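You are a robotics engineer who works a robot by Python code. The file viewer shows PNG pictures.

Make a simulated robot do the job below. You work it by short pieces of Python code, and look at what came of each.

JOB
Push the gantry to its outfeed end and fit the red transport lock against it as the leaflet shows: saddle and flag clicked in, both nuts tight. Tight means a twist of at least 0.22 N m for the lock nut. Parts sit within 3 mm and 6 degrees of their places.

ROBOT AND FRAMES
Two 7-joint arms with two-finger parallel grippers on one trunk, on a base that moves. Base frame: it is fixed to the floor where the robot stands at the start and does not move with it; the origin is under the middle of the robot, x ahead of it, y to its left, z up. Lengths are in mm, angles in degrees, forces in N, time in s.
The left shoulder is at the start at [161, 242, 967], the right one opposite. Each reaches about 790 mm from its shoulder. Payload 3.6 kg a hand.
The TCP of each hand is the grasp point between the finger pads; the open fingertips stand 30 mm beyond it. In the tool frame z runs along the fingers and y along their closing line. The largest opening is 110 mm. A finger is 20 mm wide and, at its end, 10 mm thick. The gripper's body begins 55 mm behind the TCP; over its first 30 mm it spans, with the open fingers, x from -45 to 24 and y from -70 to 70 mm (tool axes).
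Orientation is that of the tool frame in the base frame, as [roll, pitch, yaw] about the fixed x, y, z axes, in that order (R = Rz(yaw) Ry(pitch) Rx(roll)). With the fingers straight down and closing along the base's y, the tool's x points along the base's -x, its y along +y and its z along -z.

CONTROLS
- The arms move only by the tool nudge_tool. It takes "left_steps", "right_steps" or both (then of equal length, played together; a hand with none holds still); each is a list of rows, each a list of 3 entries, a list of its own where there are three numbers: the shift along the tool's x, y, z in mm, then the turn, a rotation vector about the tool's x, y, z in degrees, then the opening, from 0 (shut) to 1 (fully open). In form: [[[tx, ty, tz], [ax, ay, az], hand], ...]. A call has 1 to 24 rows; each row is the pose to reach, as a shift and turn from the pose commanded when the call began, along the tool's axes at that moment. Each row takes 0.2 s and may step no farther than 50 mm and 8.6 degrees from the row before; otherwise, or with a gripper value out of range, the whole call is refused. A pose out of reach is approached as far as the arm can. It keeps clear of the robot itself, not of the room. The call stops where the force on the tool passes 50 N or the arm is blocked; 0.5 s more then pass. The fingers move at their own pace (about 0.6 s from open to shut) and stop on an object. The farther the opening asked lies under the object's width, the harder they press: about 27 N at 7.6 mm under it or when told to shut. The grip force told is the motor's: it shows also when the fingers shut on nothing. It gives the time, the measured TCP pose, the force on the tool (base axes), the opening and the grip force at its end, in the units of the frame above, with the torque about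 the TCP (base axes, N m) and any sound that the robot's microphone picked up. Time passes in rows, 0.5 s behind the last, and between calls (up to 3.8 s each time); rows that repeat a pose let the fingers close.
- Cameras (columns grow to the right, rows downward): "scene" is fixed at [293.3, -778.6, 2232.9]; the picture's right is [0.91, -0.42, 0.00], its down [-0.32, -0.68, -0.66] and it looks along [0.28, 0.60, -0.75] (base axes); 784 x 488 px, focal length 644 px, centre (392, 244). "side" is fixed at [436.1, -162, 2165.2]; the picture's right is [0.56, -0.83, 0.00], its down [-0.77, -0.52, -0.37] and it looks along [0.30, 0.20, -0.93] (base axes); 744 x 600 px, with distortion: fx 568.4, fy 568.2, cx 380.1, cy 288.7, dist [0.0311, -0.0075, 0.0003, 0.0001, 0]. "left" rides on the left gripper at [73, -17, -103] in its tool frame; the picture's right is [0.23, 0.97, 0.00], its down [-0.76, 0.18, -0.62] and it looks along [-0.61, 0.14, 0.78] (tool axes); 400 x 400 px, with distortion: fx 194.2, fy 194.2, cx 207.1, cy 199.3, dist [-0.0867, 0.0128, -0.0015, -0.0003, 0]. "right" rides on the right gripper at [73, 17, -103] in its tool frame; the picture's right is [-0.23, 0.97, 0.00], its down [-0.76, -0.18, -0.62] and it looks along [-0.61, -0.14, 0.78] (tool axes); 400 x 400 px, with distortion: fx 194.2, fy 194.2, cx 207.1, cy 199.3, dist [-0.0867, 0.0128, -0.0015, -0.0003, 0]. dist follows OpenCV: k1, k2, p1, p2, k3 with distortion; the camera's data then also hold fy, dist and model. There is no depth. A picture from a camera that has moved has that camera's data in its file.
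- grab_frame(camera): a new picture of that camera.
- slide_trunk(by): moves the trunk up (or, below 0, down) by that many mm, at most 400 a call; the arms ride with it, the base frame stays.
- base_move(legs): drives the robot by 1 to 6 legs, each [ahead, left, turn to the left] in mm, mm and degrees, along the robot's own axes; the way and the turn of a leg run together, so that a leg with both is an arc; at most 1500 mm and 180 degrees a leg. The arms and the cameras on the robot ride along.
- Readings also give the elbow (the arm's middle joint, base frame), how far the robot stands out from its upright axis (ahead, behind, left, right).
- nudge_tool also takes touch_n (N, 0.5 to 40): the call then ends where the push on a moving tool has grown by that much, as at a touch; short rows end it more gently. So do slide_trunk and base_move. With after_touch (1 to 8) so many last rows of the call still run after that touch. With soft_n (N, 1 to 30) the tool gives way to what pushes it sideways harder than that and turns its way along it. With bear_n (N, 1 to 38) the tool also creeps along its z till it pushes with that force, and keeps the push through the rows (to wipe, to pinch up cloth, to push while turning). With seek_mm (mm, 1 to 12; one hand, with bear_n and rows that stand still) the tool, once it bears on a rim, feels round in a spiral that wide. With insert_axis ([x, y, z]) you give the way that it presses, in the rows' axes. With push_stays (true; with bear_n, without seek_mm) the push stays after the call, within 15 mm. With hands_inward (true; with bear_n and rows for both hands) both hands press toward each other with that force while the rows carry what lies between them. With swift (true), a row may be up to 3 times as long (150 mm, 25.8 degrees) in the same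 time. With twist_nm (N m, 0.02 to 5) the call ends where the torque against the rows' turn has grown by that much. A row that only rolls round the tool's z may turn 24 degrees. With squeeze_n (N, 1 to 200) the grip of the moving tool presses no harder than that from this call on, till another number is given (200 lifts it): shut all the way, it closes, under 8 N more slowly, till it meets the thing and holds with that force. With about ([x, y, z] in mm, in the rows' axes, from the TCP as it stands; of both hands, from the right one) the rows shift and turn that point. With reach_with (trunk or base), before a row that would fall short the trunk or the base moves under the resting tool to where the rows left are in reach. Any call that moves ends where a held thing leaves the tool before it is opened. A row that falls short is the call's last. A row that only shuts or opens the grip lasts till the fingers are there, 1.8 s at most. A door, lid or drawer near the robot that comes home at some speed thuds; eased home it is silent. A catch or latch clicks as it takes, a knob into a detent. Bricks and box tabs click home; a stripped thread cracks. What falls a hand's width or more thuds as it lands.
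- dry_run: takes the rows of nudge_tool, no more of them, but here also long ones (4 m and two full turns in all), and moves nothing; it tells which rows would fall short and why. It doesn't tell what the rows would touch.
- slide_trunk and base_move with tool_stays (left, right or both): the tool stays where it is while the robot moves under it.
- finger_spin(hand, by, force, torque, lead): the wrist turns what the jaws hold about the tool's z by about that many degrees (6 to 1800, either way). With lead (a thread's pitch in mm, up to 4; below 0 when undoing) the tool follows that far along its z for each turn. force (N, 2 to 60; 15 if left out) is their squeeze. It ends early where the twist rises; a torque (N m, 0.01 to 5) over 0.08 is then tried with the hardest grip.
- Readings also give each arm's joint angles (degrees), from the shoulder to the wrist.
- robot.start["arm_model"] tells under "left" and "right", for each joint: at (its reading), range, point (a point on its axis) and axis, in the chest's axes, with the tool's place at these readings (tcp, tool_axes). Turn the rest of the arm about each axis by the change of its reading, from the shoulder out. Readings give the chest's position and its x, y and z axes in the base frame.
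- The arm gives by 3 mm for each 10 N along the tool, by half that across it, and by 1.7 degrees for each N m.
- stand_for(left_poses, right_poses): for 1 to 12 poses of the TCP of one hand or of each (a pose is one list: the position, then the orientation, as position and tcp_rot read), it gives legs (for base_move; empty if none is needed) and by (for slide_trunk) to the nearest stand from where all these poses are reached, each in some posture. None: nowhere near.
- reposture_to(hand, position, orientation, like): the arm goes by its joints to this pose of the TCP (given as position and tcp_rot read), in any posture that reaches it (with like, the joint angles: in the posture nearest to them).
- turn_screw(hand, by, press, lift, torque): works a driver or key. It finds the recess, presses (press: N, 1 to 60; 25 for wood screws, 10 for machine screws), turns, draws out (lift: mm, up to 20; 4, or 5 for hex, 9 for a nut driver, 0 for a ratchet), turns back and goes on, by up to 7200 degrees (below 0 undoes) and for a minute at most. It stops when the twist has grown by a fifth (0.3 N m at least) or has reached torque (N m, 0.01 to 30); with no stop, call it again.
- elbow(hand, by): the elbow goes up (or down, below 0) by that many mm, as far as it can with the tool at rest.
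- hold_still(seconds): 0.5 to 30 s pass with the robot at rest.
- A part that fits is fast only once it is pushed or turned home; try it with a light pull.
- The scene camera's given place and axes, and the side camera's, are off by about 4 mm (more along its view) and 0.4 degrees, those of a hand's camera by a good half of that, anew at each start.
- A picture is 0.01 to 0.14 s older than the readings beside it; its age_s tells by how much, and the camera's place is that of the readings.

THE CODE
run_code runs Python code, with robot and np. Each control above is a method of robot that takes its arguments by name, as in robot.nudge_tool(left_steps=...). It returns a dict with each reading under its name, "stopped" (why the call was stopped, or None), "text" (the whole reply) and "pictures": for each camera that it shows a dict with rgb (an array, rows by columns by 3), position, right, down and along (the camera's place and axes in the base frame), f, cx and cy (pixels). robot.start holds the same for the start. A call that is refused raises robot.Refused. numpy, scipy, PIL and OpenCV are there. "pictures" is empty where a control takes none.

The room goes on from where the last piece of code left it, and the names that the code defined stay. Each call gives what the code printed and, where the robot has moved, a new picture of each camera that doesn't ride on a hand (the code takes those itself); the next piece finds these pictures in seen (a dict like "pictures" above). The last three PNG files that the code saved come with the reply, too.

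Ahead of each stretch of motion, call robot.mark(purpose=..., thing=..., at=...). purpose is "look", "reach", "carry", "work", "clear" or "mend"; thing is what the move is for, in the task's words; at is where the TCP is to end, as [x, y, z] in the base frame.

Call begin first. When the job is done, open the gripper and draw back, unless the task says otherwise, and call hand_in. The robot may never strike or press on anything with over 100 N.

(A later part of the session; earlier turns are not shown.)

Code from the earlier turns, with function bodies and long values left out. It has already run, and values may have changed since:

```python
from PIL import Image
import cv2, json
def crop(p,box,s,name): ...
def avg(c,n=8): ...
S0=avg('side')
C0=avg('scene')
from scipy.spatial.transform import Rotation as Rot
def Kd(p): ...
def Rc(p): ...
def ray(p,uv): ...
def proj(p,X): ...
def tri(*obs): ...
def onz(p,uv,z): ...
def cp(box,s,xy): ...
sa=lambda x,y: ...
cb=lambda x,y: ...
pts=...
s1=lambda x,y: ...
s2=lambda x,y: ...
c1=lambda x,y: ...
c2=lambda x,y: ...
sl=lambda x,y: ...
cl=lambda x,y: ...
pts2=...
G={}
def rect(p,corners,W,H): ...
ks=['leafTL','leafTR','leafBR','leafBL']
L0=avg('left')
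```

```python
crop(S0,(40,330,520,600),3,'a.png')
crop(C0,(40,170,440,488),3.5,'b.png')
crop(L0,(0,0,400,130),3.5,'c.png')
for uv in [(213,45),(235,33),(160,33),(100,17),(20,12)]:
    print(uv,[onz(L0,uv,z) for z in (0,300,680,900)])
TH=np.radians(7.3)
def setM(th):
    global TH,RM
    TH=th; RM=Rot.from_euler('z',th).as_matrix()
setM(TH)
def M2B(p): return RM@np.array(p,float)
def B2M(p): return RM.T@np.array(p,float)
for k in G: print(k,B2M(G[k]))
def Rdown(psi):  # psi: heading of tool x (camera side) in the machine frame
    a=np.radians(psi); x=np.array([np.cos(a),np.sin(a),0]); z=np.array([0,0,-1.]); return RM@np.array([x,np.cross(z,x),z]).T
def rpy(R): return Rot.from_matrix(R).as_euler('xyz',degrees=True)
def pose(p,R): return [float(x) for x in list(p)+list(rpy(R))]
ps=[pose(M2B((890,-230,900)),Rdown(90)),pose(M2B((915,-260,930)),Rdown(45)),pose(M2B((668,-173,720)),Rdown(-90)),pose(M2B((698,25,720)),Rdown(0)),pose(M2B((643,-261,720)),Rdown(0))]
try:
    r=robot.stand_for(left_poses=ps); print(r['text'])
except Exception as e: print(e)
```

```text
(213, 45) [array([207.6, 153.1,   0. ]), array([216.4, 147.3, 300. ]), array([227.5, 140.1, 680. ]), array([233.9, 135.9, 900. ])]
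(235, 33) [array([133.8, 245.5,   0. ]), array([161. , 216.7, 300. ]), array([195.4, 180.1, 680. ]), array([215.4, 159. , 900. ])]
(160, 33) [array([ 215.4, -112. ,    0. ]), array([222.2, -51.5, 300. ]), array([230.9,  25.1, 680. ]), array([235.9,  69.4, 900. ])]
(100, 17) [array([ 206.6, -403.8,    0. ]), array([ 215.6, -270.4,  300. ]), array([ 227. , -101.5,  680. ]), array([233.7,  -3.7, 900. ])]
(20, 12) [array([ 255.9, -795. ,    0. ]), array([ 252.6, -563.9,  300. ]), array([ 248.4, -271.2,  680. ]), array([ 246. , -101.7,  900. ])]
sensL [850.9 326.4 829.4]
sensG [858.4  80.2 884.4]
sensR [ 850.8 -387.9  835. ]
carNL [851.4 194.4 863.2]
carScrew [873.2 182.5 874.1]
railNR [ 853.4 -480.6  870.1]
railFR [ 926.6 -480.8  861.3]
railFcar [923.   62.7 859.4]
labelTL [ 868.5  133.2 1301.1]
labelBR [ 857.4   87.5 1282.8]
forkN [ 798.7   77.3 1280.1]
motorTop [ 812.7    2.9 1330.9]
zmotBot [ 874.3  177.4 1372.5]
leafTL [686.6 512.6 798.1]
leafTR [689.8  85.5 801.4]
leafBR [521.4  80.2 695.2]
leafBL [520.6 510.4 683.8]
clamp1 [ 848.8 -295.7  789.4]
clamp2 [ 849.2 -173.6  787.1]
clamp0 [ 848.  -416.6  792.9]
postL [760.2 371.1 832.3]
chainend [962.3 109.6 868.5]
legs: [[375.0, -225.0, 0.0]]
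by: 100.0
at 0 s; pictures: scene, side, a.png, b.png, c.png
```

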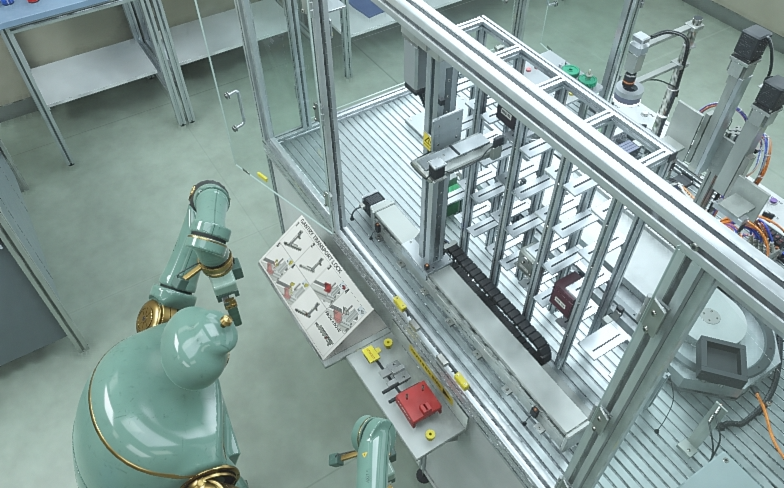

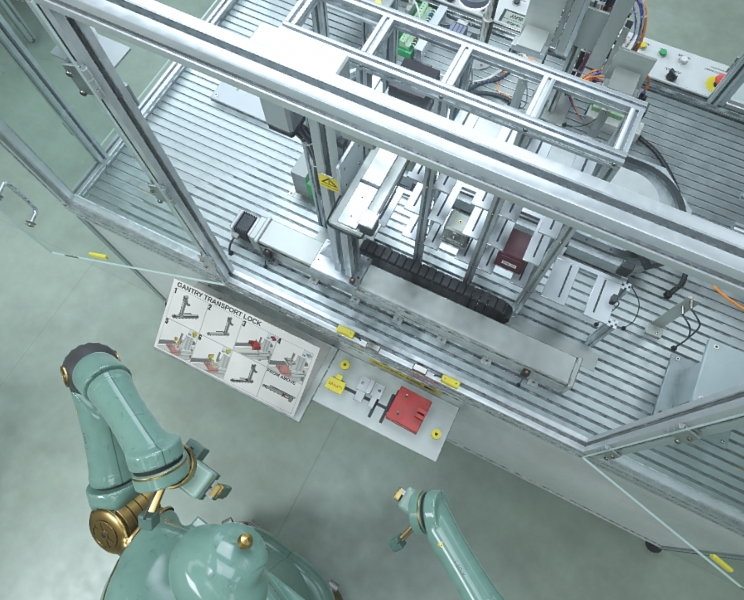

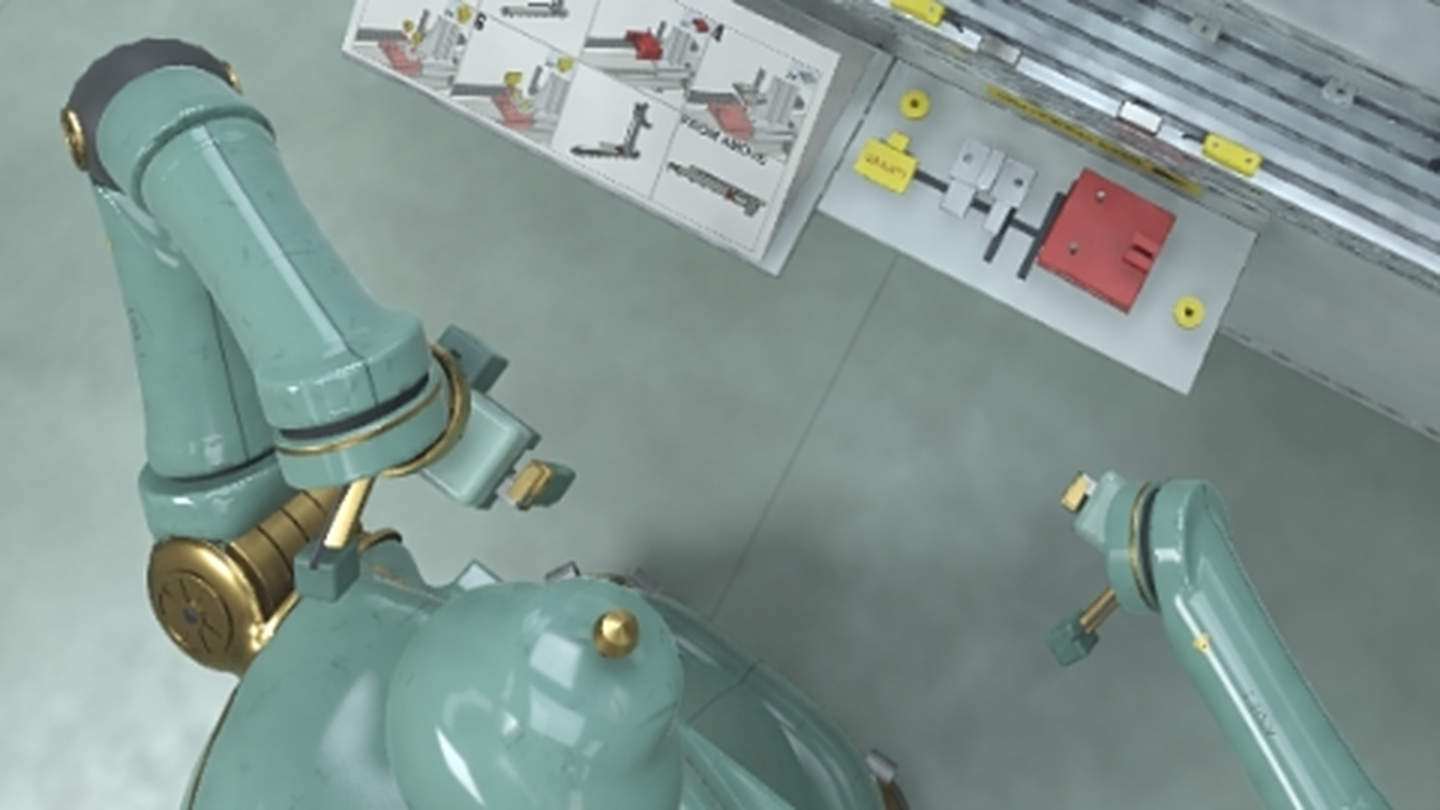

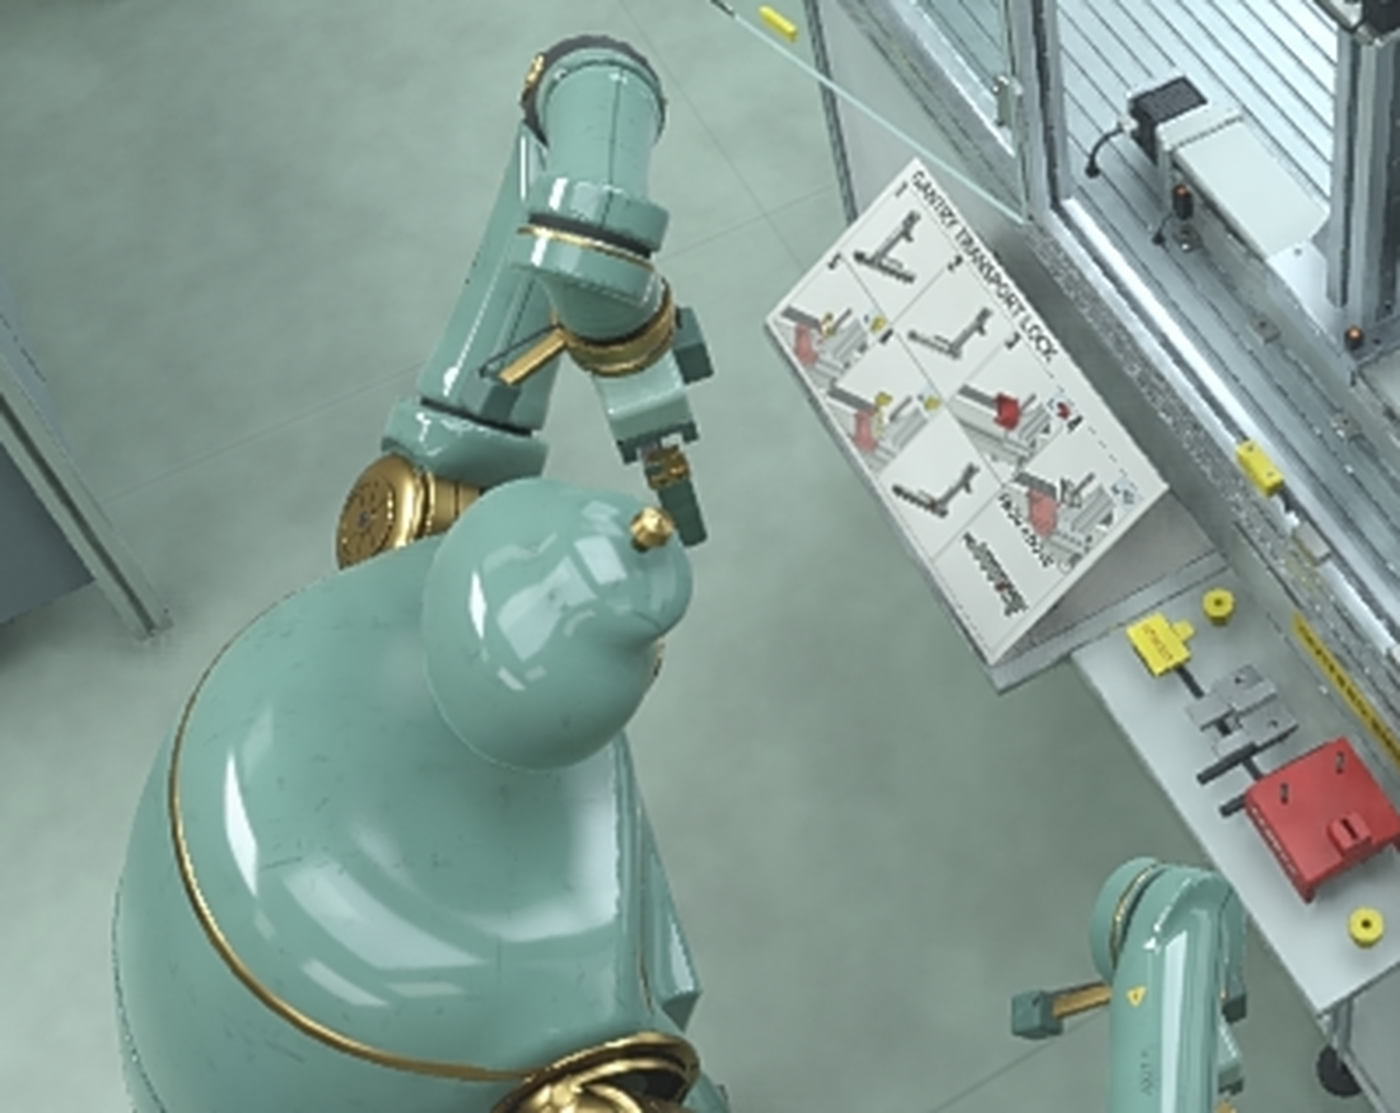

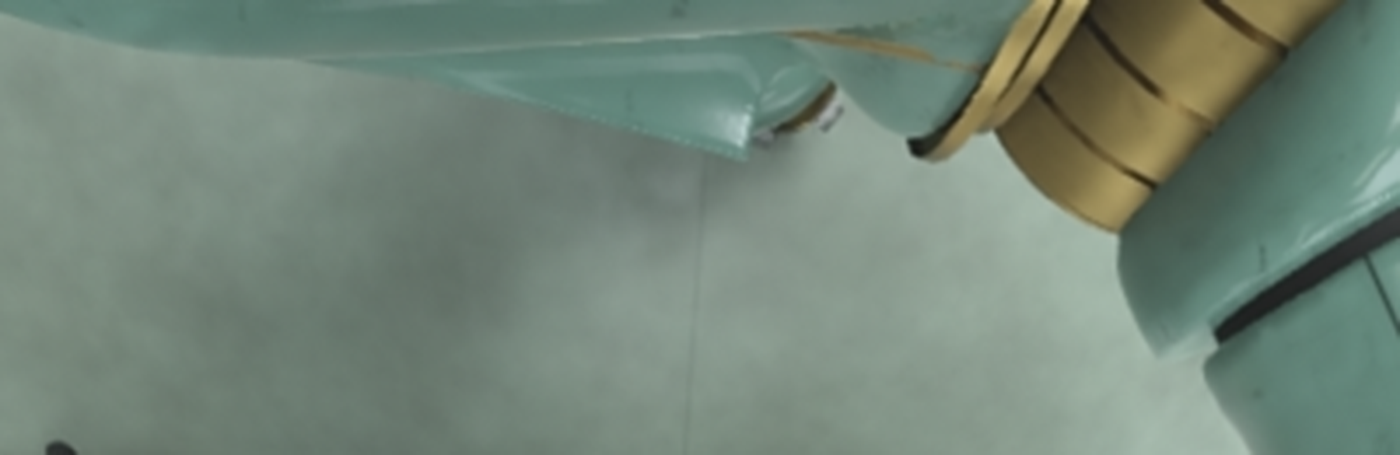

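```python
for uv in [(585,457),(722,563),(744,583),(225,285),(52,251)]:
    print(uv,B2M(onz(S0,uv,845)))
AM=robot.start['arm_model']
def fk(h,q):
    m=AM[h]; T=np.eye(4); pts=[]
    for i in range(7):
        a=np.array(m['axis'][i]);a=a/np.linalg.norm(a);p=np.array(m['point'][i])
        pts.append(T[:3,:3]@p+T[:3,3])
        R=Rot.from_rotvec(a*np.radians(q[i]-m['at'][i])).as_matrix(); D=np.eye(4);D[:3,:3]=R;D[:3,3]=p-R@p;T=T@D
    return T[:3,:3]@np.array(m['tcp'])+T[:3,3], T[:3,:3]@np.array(m['tool_axes']).T, np.array(pts)
CP0=np.array(robot.start['chest position'])-[2.1,2.1,0];CA0=np.array(robot.start['chest axes']).T
p,R,pp=fk('left',robot.start['left_joint angles']);print(CA0@p+CP0,np.round(CA0@R,2),CA0@pp[3]+CP0)
from scipy.optimize import least_squares
def chest(bx,by,hd):
    Rz=Rot.from_euler('z',hd,degrees=True).as_matrix(); return Rz@CP0+[bx,by,0],Rz@CA0
def ik(h,P_,R_,ch,q0,w=0.02):
    cp_,ca=ch; Pt=ca.T@(P_-cp_);Rt=ca.T@R_; rg=np.array(AM[h]['range'],float); lo=rg[:,0].copy();hi=rg[:,1].copy();lo[6]=-900;hi[6]=900
    q0=np.clip(q0,lo+.1,hi-.1)
    def f(q):
        p,R,_=fk(h,q); return np.r_[p-Pt,200*Rot.from_matrix(R@Rt.T).as_rotvec(),w*(q-q0)]
    s=least_squares(f,q0,bounds=(lo,hi)); _,_,pp=fk(h,s.x)
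    return s.x,np.linalg.norm(s.fun[:6]),(ca@pp.T).T+cp_
def Rtool(z,x):  # machine-frame directions
    z=np.array(z,float);z/=np.linalg.norm(z);x=np.array(x,float);x-=z*(x@z);x/=np.linalg.norm(x);return RM@np.array([x,np.cross(z,x),z]).T
b=M2B((176,-372,0));ch=chest(b[0],b[1],-12.7)
q=np.array(robot.start['left_joint angles'])
print('right pts',[B2M(ch[1]@x+ch[0]) for x in list(fk('right',robot.start['right_joint angles'])[2][[3,5]])])
p,R,pp=fk('left',q);print('left tcp',B2M(ch[1]@p+ch[0]),'shoulder',B2M(ch[1]@pp[1]+ch[0]))
for nm,P_,R_ in [('leaf',(560,170,860),Rdown(180)),('mast',(860,165,990),Rtool((1,0,-.5),(-1,0,-1))),('mid',(860,-50,990),Rtool((1,0,-.5),(-1,0,-1))),('end',(860,-300,990),Rtool((1,0,-.5),(-1,0,-1))),
  ('ov',(668,-173,850),Rdown(230)),('sad',(668,-173,720),Rdown(-90)),('ov',(700,-173,930),Rdown(0)),('sadP',(890,-230,890),Rdown(90)),('br',(679,-60,720),Rdown(0)),('brP',(890,-255,910),Rdown(90)),('nutL',(698,25,720),Rdown(90)),('far',(915,-255,925),Rdown(90)),('nutR',(643,-261,720),Rdown(0)),('flag',(635,22,720),Rdown(180)),('flagP',(870,-195,930),Rtool((1,0,0),(0,0,1)))]:
    q,e,pp=ik('left',M2B(P_),R_,ch,q);print(nm,q,round(e,1),'elbow',B2M(pp[3]))
```

```text
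(585, 457) [ 719.4 -571.5  845. ]
(722, 563) [ 646.  -890.4  845. ]
(744, 583) [ 629.7 -938.7  845. ]
(225, 285) [711.2 366.1 845. ]
(52, 251) [595.3 806.2 845. ]
[ 313.2  146.2 1098.4] [[-1. -0.  0.]
 [-0.  1.  0.]
 [-0.  0. -1.]] [ 351.1  400.4 1155.1]
right pts [array([ 331. , -946. , 1040.5]), array([ 554.2, -768.2,  991.7])]
left tcp [ 520.3 -341.7 1098.4] shoulder [ 407.5 -200.5  966.4]
leaf [ 105.8  138.3  -74.3  105.7 -124.   122.4 -233.5] 0.0 elbow [ 287.    86.5 1002.1]
mast [ 136.7  110.   -82.    87.3 -112.    65.9 -204.3] 0.0 elbow [440.9 109.8 938.4]
mid [ 135.9  102.8  -86.4  123.  -142.9   76.9 -159. ] 0.0 elbow [478.  104.4 952.5]
end [ 148.8   59.2 -108.1  127.5 -164.   103.5 -124.2] 0.0 elbow [ 639.7  -15.  1065.7]
ov [ 148.5   89.1 -108.   137.6 -121.3  126.2 -104.8] 0.0 elbow [544.1  81.2 978. ]
sad [ 133.    89.9 -123.2  138.5 -129.8   97.3  -50.2] 0.0 elbow [541.5  82.6 959.8]
ov [ 155.5   80.7 -103.2  124.5 -122.1  140.8   12.3] 0.0 elbow [ 570.    63.1 1014.2]
sadP [ 127.1   54.4  -90.    80.3 -129.8  128.3   90.6] 0.0 elbow [ 675.8  -46.3 1015.4]
br [ 112.2  107.4 -101.2  129.2 -126.7   96.4   13.2] 0.0 elbow [450.3 109.8 961.9]
brP [ 128.3   50.3  -88.7   77.9 -131.4  131.9   90.3] 0.0 elbow [ 684.3  -65.8 1024.4]
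nutL [ 124.2  112.8 -107.8  115.  -129.   102.3   81.3] 0.0 elbow [423.2 111.3 939.6]
far [ 136.3   45.2 -101.6   67.5 -121.1  125.5   87.7] 0.0 elbow [ 686.2  -88.  1055. ]
nutR [ 120.7   70.1 -112.5  142.4 -129.1   94.    64.7] 0.0 elbow [628.6  21.3 972.4]
flag [ 138.3  127.9 -113.1  126.4 -144.3  119.1  160.4] 0.0 elbow [356.8  97.5 883.9]
flagP [ 170.   100.8 -135.8  132.9 -164.    57.4   45.1] 74.1 elbow [510.4  92.2 923. ]
at 0 s; pictures: none, as the robot has not moved
```

```python
from scipy.spatial.transform import Slerp
from scipy.ndimage import gaussian_filter1d
LAST=dict(robot.start)
def upd(r,show=True,h='left'):
    global LAST
    LAST.update({k:v for k,v in r.items() if k!='pictures'})
    if show:
        p,R=cur(h); Rm=RM.T@R
        print('stopped:',r.get('stopped'),'| t',r.get('clock'),'| M pos',B2M(p),'| z',np.round(Rm[:,2],3).tolist(),'x',np.round(Rm[:,0],3).tolist())
        print('  F(M)',B2M(LAST[h+'_contact_force']),'Mom',np.round(B2M(LAST[h+'_moment']),2).tolist(),'w',LAST[h+'_gripper_width'],'gf',LAST[h+'_gripper_force'],'q',LAST[h+'_joint angles'],'elb',B2M(LAST[h+'_elbow']))
        ex={k:v for k,v in r.items() if k not in robot.start and k!='pictures'}
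        if ex: print('  extra',ex)
    return r
def cur(h='left'):
    return np.array(LAST[h+'_position'],float),Rot.from_euler('xyz',LAST[h+'_tcp_rot'],degrees=True).as_matrix()
OPEN={'left':1.0,'right':1.0}
def plan(wps,h='left',n=None,vmax=44,wmax=8.0,blend=0.8,start=None,ease=True):
    """wps: (machine pos, base R, opening). Rounded polyline, eased; gives absolute poses."""
    p0,R0=start if start else cur(h)
    Ps=[p0]+[M2B(w[0]) for w in wps]; Rs=[R0]+[w[1] for w in wps]; Os=[OPEN[h]]+[w[2] for w in wps]
    d=[max(np.linalg.norm(Ps[i+1]-Ps[i])/vmax,np.degrees(Rot.from_matrix(Rs[i].T@Rs[i+1]).magnitude())/wmax,0.05) for i in range(len(wps))]
    s=np.r_[0,np.cumsum(d)];L=s[-1];N=600;t=np.linspace(0,L,N)
    Pp=np.array([np.interp(t,s,np.array(Ps)[:,k]) for k in range(3)]).T
    Q=Slerp(s,Rot.from_matrix(Rs))(np.clip(t,0,L)).as_quat()
    for i in range(1,N):
        if Q[i]@Q[i-1]<0:Q[i]*=-1
    def sm(A):
        if len(wps)==1 or blend<=0: return A
        E=np.vstack([2*A[0]-A[:0:-1],A,2*A[-1]-A[-2::-1]]); return gaussian_filter1d(E,blend*N/L,axis=0)[N-1:2*N-1]
    Pp=sm(Pp);Q=sm(Q)
    if n is None: n=int(np.ceil(L+(2 if ease else 0))); n=n if n<=24 else max(24,int(np.ceil(L)))
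    w=np.ones(n); slack=min(max(n-L,0),2)/2
    if ease and n>=5: w[0]-=slack*.6;w[1]-=slack*.2;w[-1]-=slack*.75;w[-2]-=slack*.4
    tt=np.cumsum(w)/w.sum()*L; out=[]
    for x in tt:
        i=min(int(round(x/L*(N-1))),N-1); out.append((Pp[i],Rot.from_quat(Q[i]).as_matrix(),float(np.interp(x,s,Os))))
    out[-1]=(Ps[-1],Rs[-1],Os[-1]); return out
def rows(ab,h='left',start=None):
    p0,R0=start if start else cur(h)
    return [[(R0.T@(p-p0)).tolist(),np.degrees(Rot.from_matrix(R0.T@R).as_rotvec()).tolist(),float(o)] for p,R,o in ab]
def dry(wps,h='left',**k):
    ab=plan(wps,h,**k); r=robot.dry_run(**{h+'_steps':rows(ab,h)}); print(len(ab),'rows:',r['text']); return ab
def go(wps,h='left',purpose=None,thing=None,pk={},**kw):
    ab=plan(wps,h,**pk)
    if purpose: robot.mark(purpose=purpose,thing=thing,at=[float(x) for x in ab[-1][0]])
    r=robot.nudge_tool(**{h+'_steps':rows(ab,h)},**kw); OPEN[h]=ab[-1][2]; return upd(r,h=h)
Rlook=Rtool((np.sin(.36),0.05,-np.cos(.36)),(-1,-0.1,0))
ab=dry([((480,210,990),Rtool((.2,0,-1),(-1,0,0)),1),((590,270,865),Rlook,1)])
Rpush=Rtool((1,-0.1,-0.55),(0,-1,0))
ab=dry([((590,270,865),Rlook,1),((700,220,980),Rtool((.7,0,-.7),(-.5,-1,-.5)),.5),((800,175,1020),Rpush,0)])
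print(ik('left',M2B((590,270,865)),Rlook,chest(2,2,0),np.array(robot.start['left_joint angles']))[:2])
```

```text
11 rows: every row is in reach
23 rows: every row is in reach
(array([ 126.4,   71.3,  -89.9,  121.7, -133.9,  109.2, -152.5]), np.float64(0.009513650387297342))
at 0 s; pictures: scene, side
```

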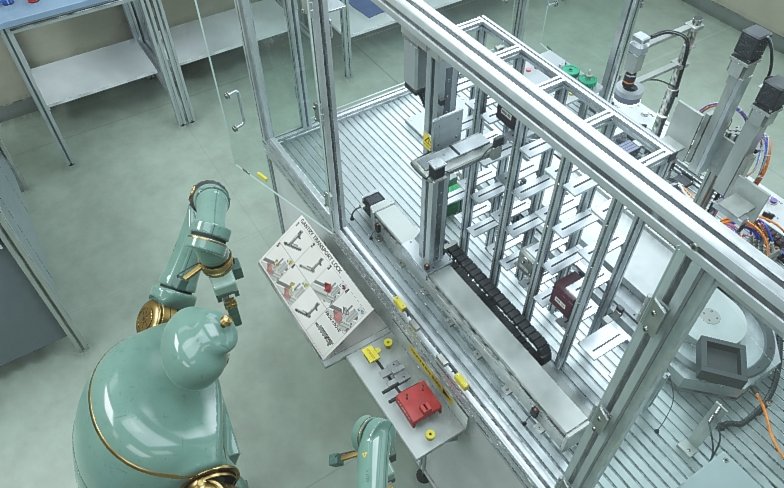

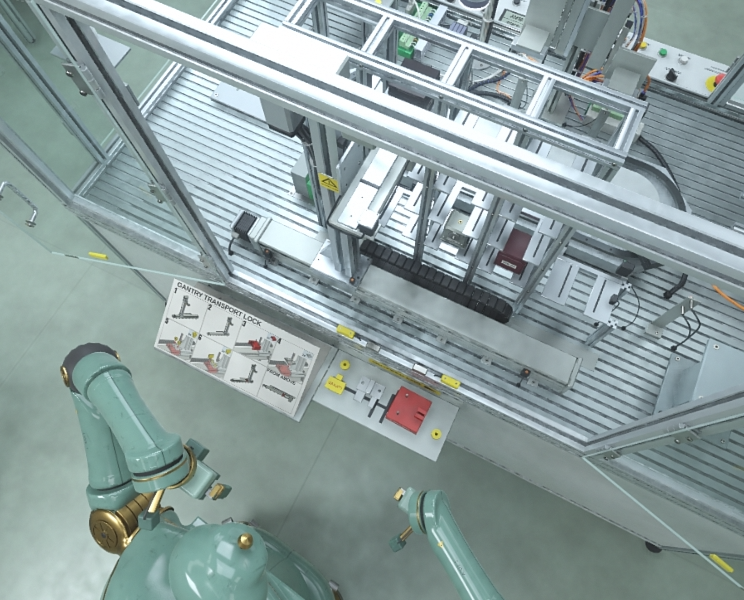

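```python
abL=plan([((480,210,990),Rtool((.2,0,-1),(-1,0,0)),1),((590,270,865),Rlook,1)])
abR=plan([(B2M((405,-265,805)),cur('right')[1],1)],'right',n=len(abL))
robot.mark(purpose='look',thing='leaflet',at=abL[-1][0].tolist())
r=upd(robot.nudge_tool(left_steps=rows(abL),right_steps=rows(abR,'right')))
print(r['text'])
L1=avg('left',12)
Image.fromarray(L1['rgb']).crop((0,20,400,280)).rotate(180).resize((1600,1040),Image.LANCZOS).save('a.png')
```

```text
stopped: None | t 3.5 | M pos [589.7 269.  865.3] | z [0.35, 0.049, -0.935] x [-0.932, -0.083, -0.353]
  F(M) [-0.5 -0.2 -0.4] Mom [0.02, -0.03, -0.01] w 110.0 gf 0.2 q [126.4, 71.2, -89.8, 121.8, -133.8, 109.4, -152.7] elb [349.8 485.9 996.3]
  extra {"left joints allow a turn about the tool's z of": [20.0, -350.0], "right joints allow a turn about the tool's z of": [320.0, -30.0]}
clock: 3.5
left_position: [550.7, 341.7, 865.3]
left_tcp_rot: [179.0, 20.7, -167.6]
left_contact_force: [-0.5, -0.3, -0.4]
left_moment: [0.02, -0.03, -0.01]
left_gripper_width: 110.0
left_gripper_force: 0.2
left_joint angles: [126.4, 71.2, -89.8, 121.8, -133.8, 109.4, -152.7]
left_elbow: [285.2, 526.4, 996.3]
right_position: [404.4, -262.4, 805.0]
right_tcp_rot: [-180.0, -0.2, 180.0]
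right_contact_force: [0.1, 0.0, 0.0]
right_moment: [0.02, 0.02, 0.0]
right_gripper_width: 110.1
right_gripper_force: 0.1
right_joint angles: [143.6, 69.6, -115.7, 143.2, -112.6, 100.8, -140.4]
right_elbow: [282.6, -525.2, 1024.5]
left joints allow a turn about the tool's z of: [20.0, -350.0]
right joints allow a turn about the tool's z of: [320.0, -30.0]
trunk travel left (down, up): [-88.0, 675.0]
robot x, y, heading: [2.1, 2.1, 0.0]
stands out: [583.0, 302.0, 594.0, 590.0]
chest position: [143.3, 0.7, 973.9]
chest axes: [[0.9184, 0.0, -0.3956], [0.0, 1.0, 0.0], [0.3956, 0.0, 0.9184]]
left noise 5.7569209802108645
at 3 s; pictures: scene, side, a.png
```

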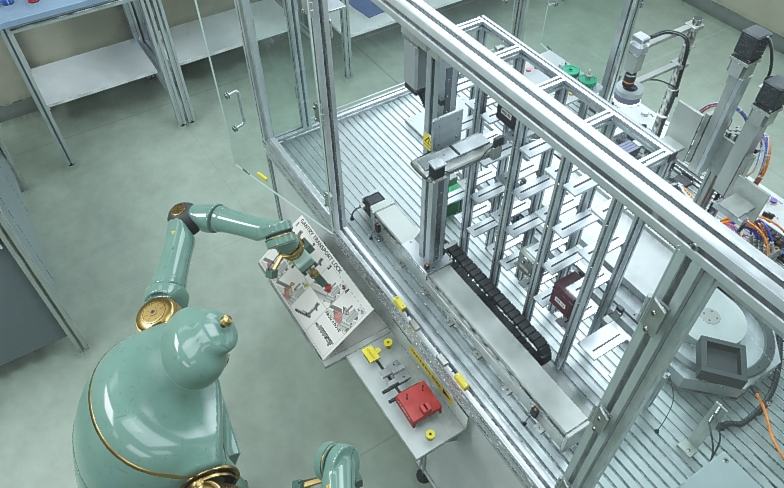

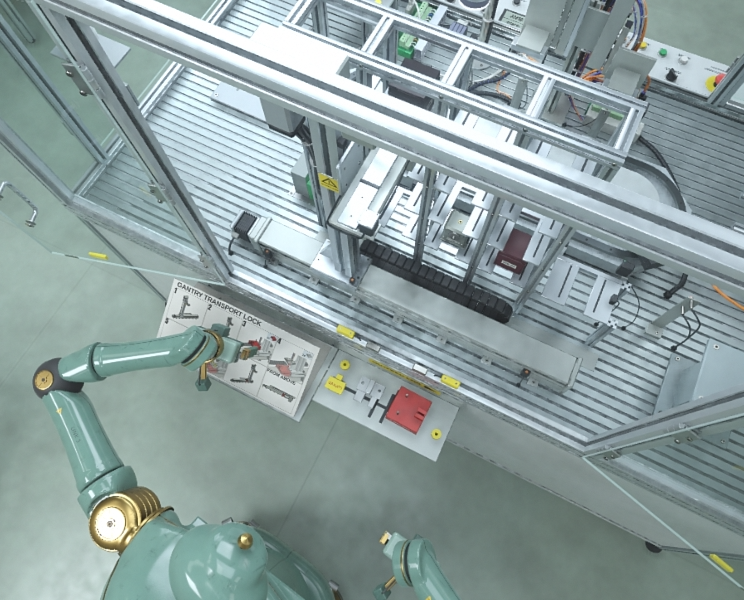

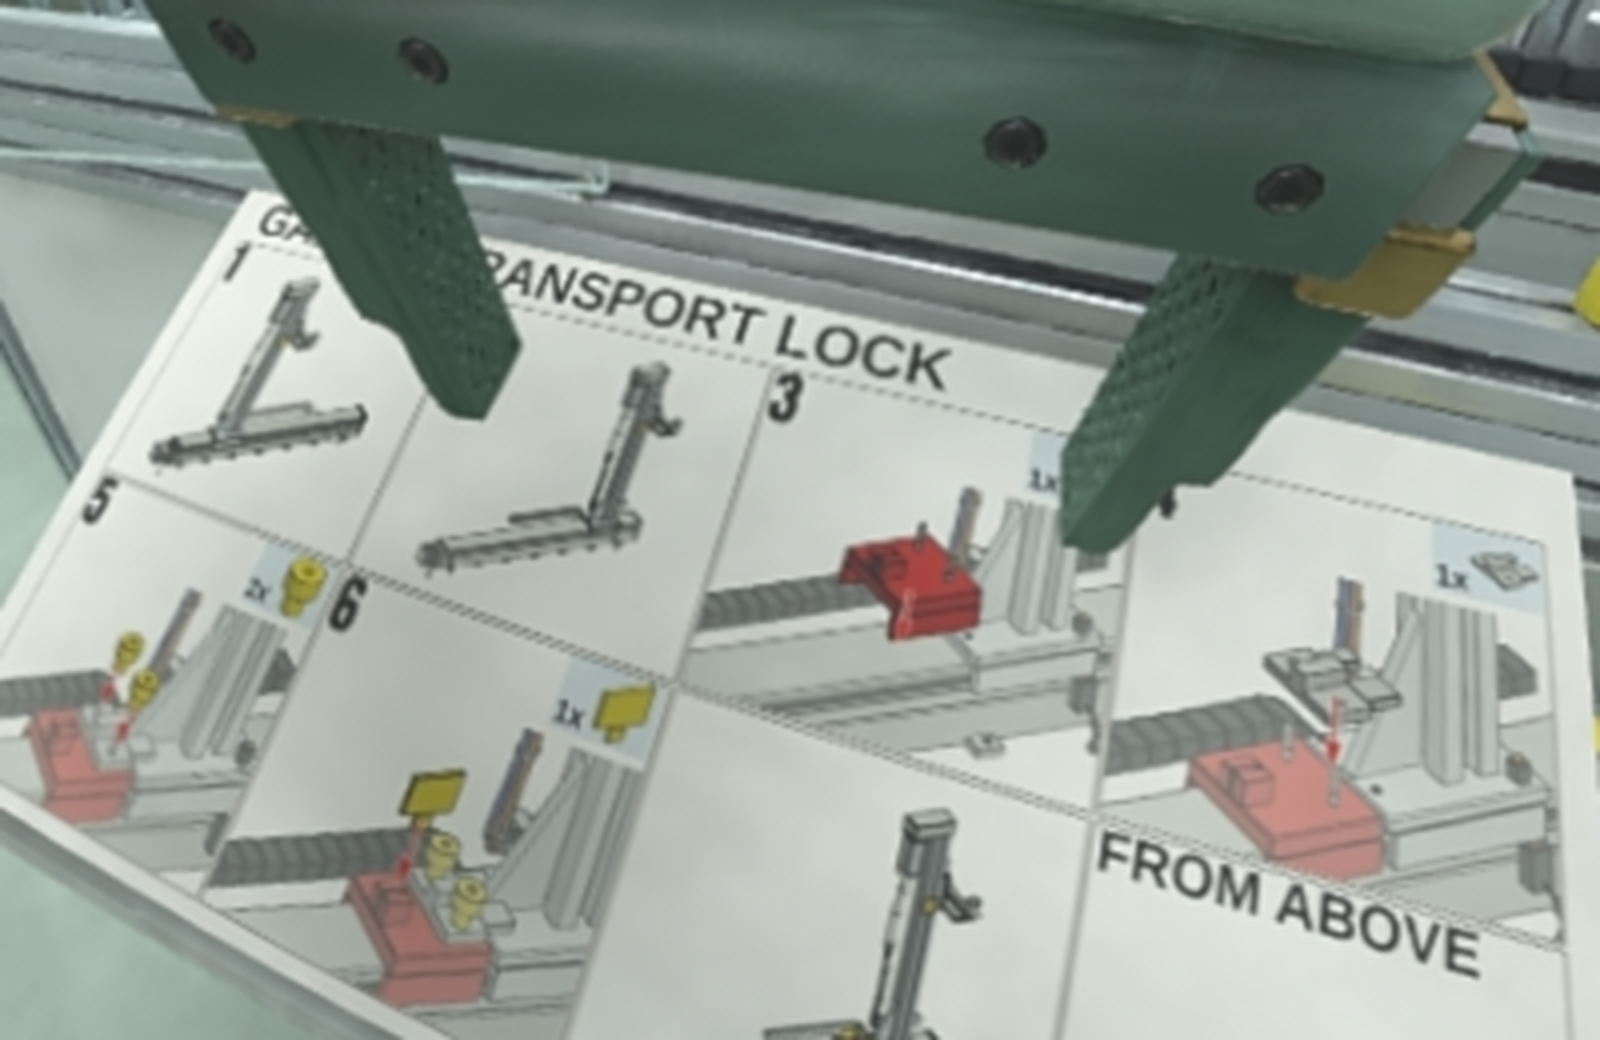

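```python
def plane_view(p,O,ex,ey,W,H,s):
    """O, ex, ey in the base frame; W x H mm at s px/mm"""
    xs,ys=np.meshgrid(np.arange(int(W*s))/s,np.arange(int(H*s))/s)
    X=O+xs[...,None]*ex+ys[...,None]*ey
    K,d=Kd(p);Xc=(X-p['position'])@Rc(p);x=Xc[...,0]/Xc[...,2];y=Xc[...,1]/Xc[...,2];r2=x*x+y*y
    k=1+d[0]*r2+d[1]*r2*r2;xd=x*k+2*d[2]*x*y+d[3]*(r2+2*x*x);yd=y*k+d[2]*(r2+2*y*y)+2*d[3]*x*y
    U=K[0,0]*xd+K[0,2];V=K[1,1]*yd+K[1,2];U[Xc[...,2]<=0]=-10
    return cv2.remap(p['rgb'],U.astype(np.float32),V.astype(np.float32),cv2.INTER_LANCZOS4)
ex=G['leafTR']-G['leafTL'];ex/=np.linalg.norm(ex);ey=G['leafBL']-G['leafTL'];ey/=np.linalg.norm(ey)
im=plane_view(L1,G['leafTL'],ex,ey,440,210,7)
Image.fromarray(im[100:850,1500:3050]).save('a.png');Image.fromarray(im[700:1450,0:1550]).save('b.png');Image.fromarray(im[700:1450,1500:3050]).save('c.png')
```

```text
at 3 s; pictures: a.png, b.png, c.png
```

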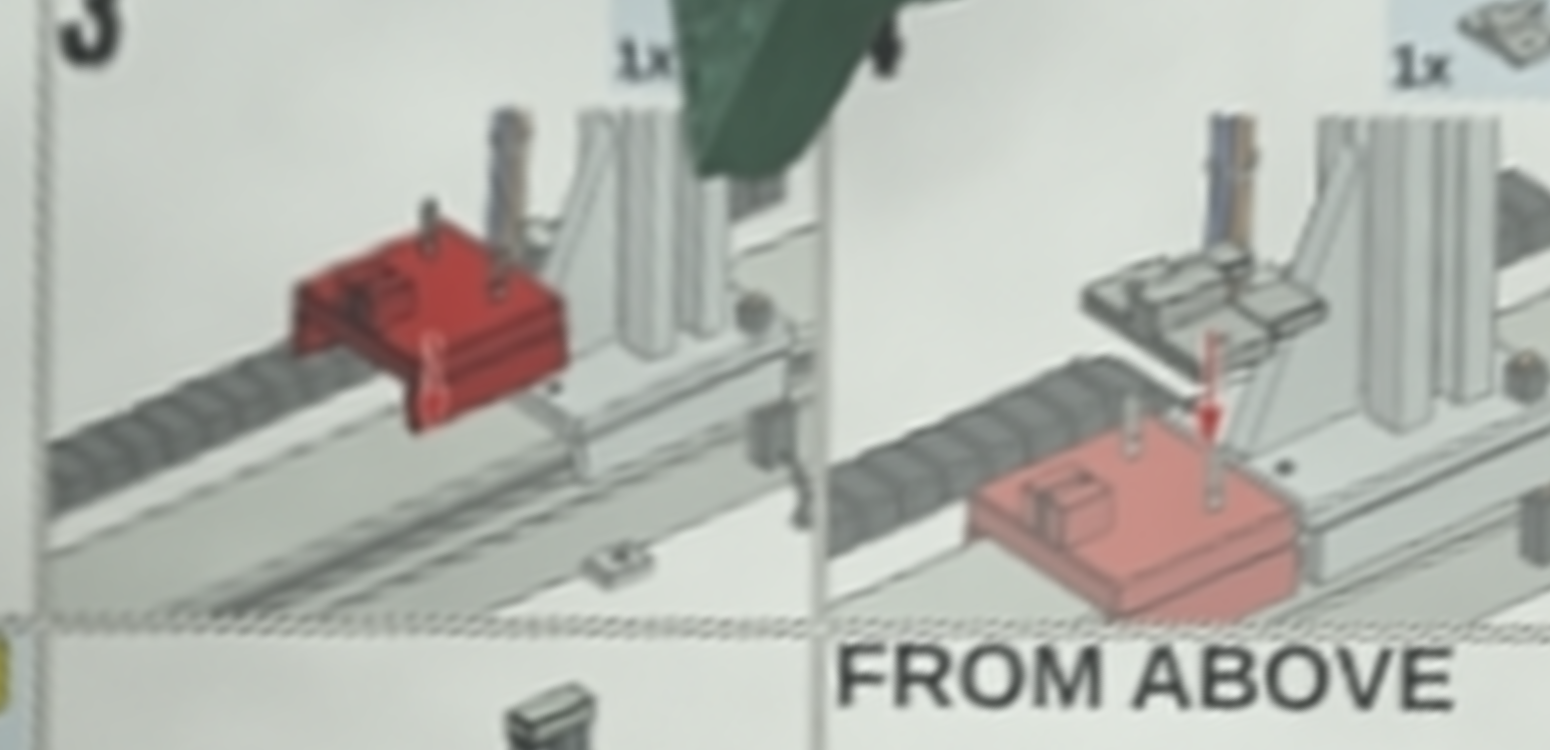

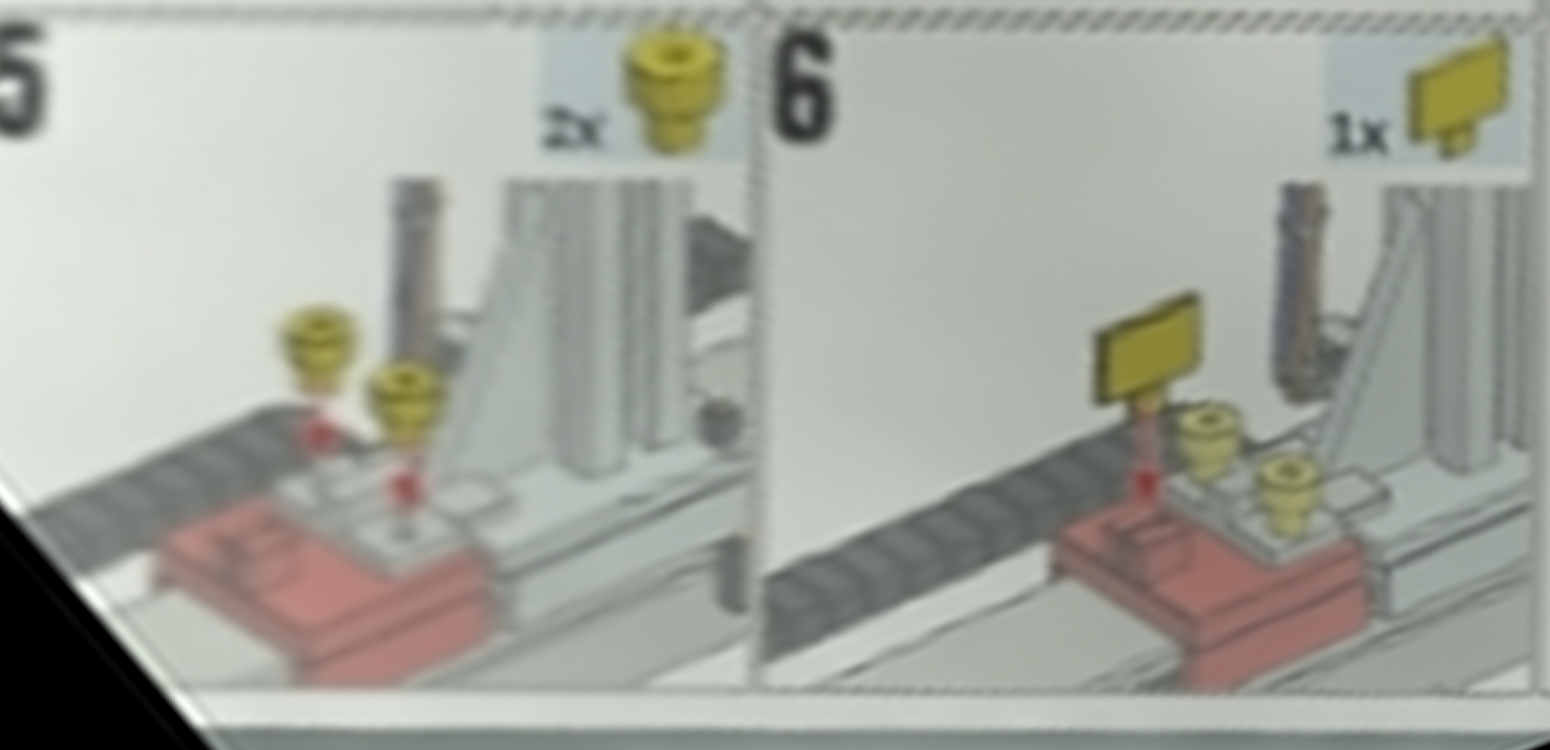

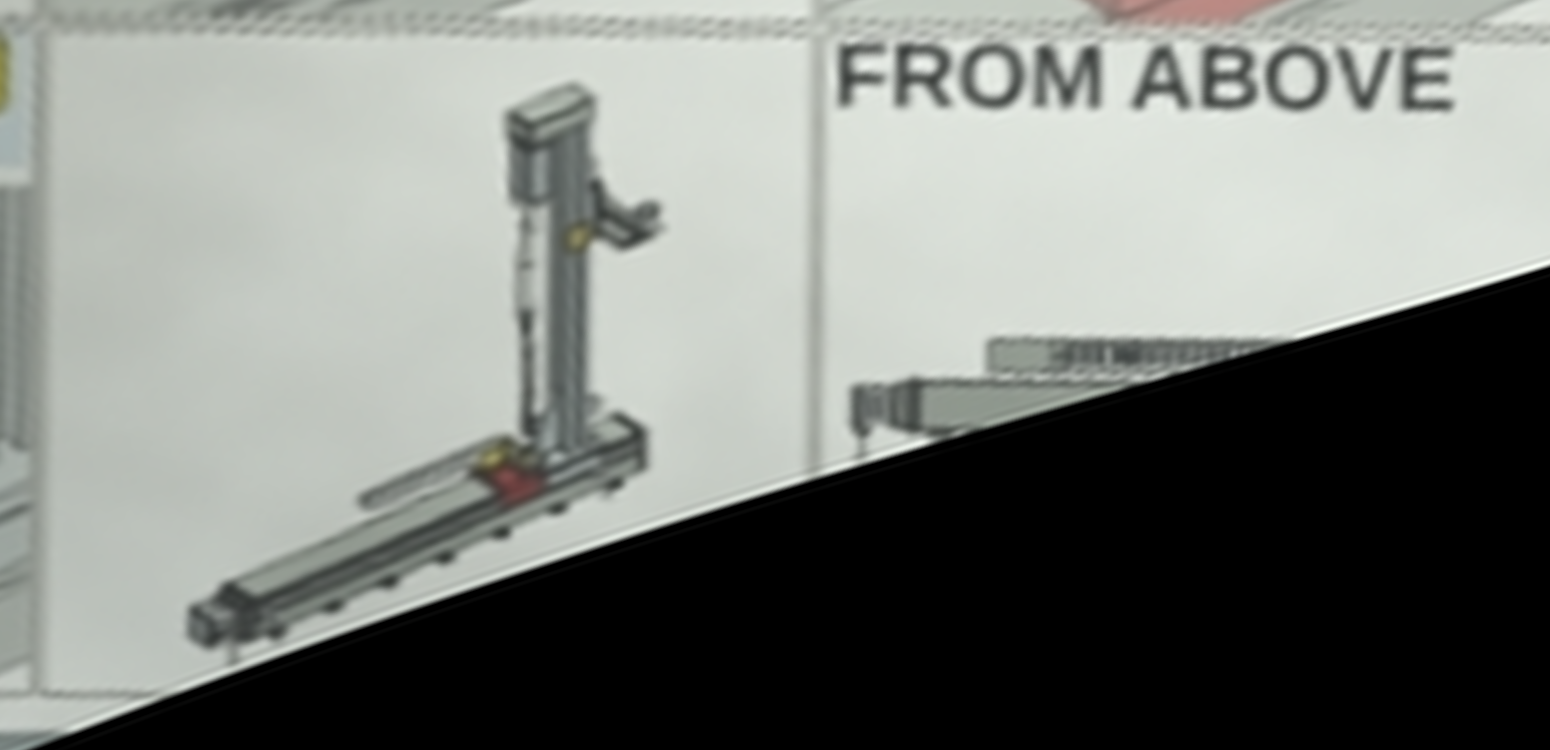

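```python
Rpush=Rtool((1,-0.15,-0.5),(0,-1,0))
go([((680,225,965),Rtool((.65,0,-.75),(-.6,-.8,-.5)),.5),((790,180,1020),Rpush,0)],purpose='reach',thing='gantry')
L2=avg('left',10)
Image.fromarray(L2['rgb']).rotate(-90).resize((1200,1200),Image.LANCZOS).save('a.png')
S2=avg('side',3);C2=avg('scene',3)
```

```text
stopped: None | t 6.7 | M pos [ 789.5  180.3 1021.7] | z [0.886, -0.137, -0.442] x [-0.12, -0.991, 0.066]
  F(M) [ 0.6 -0.4 -0.3] Mom [-0.0, -0.01, 0.01] w 0.0 gf 20.6 q [112.6, 46.9, -63.0, 93.8, -155.5, 81.4, -65.7] elb [446.3 397.1 976.5]
  extra {"left joints allow a turn about the tool's z of": [150.0, -240.0]}
left noise 3.204453875112495
side noise 0.5239721802645879
scene noise 0.5250604846815586
at 7 s; pictures: scene, side, a.png
```

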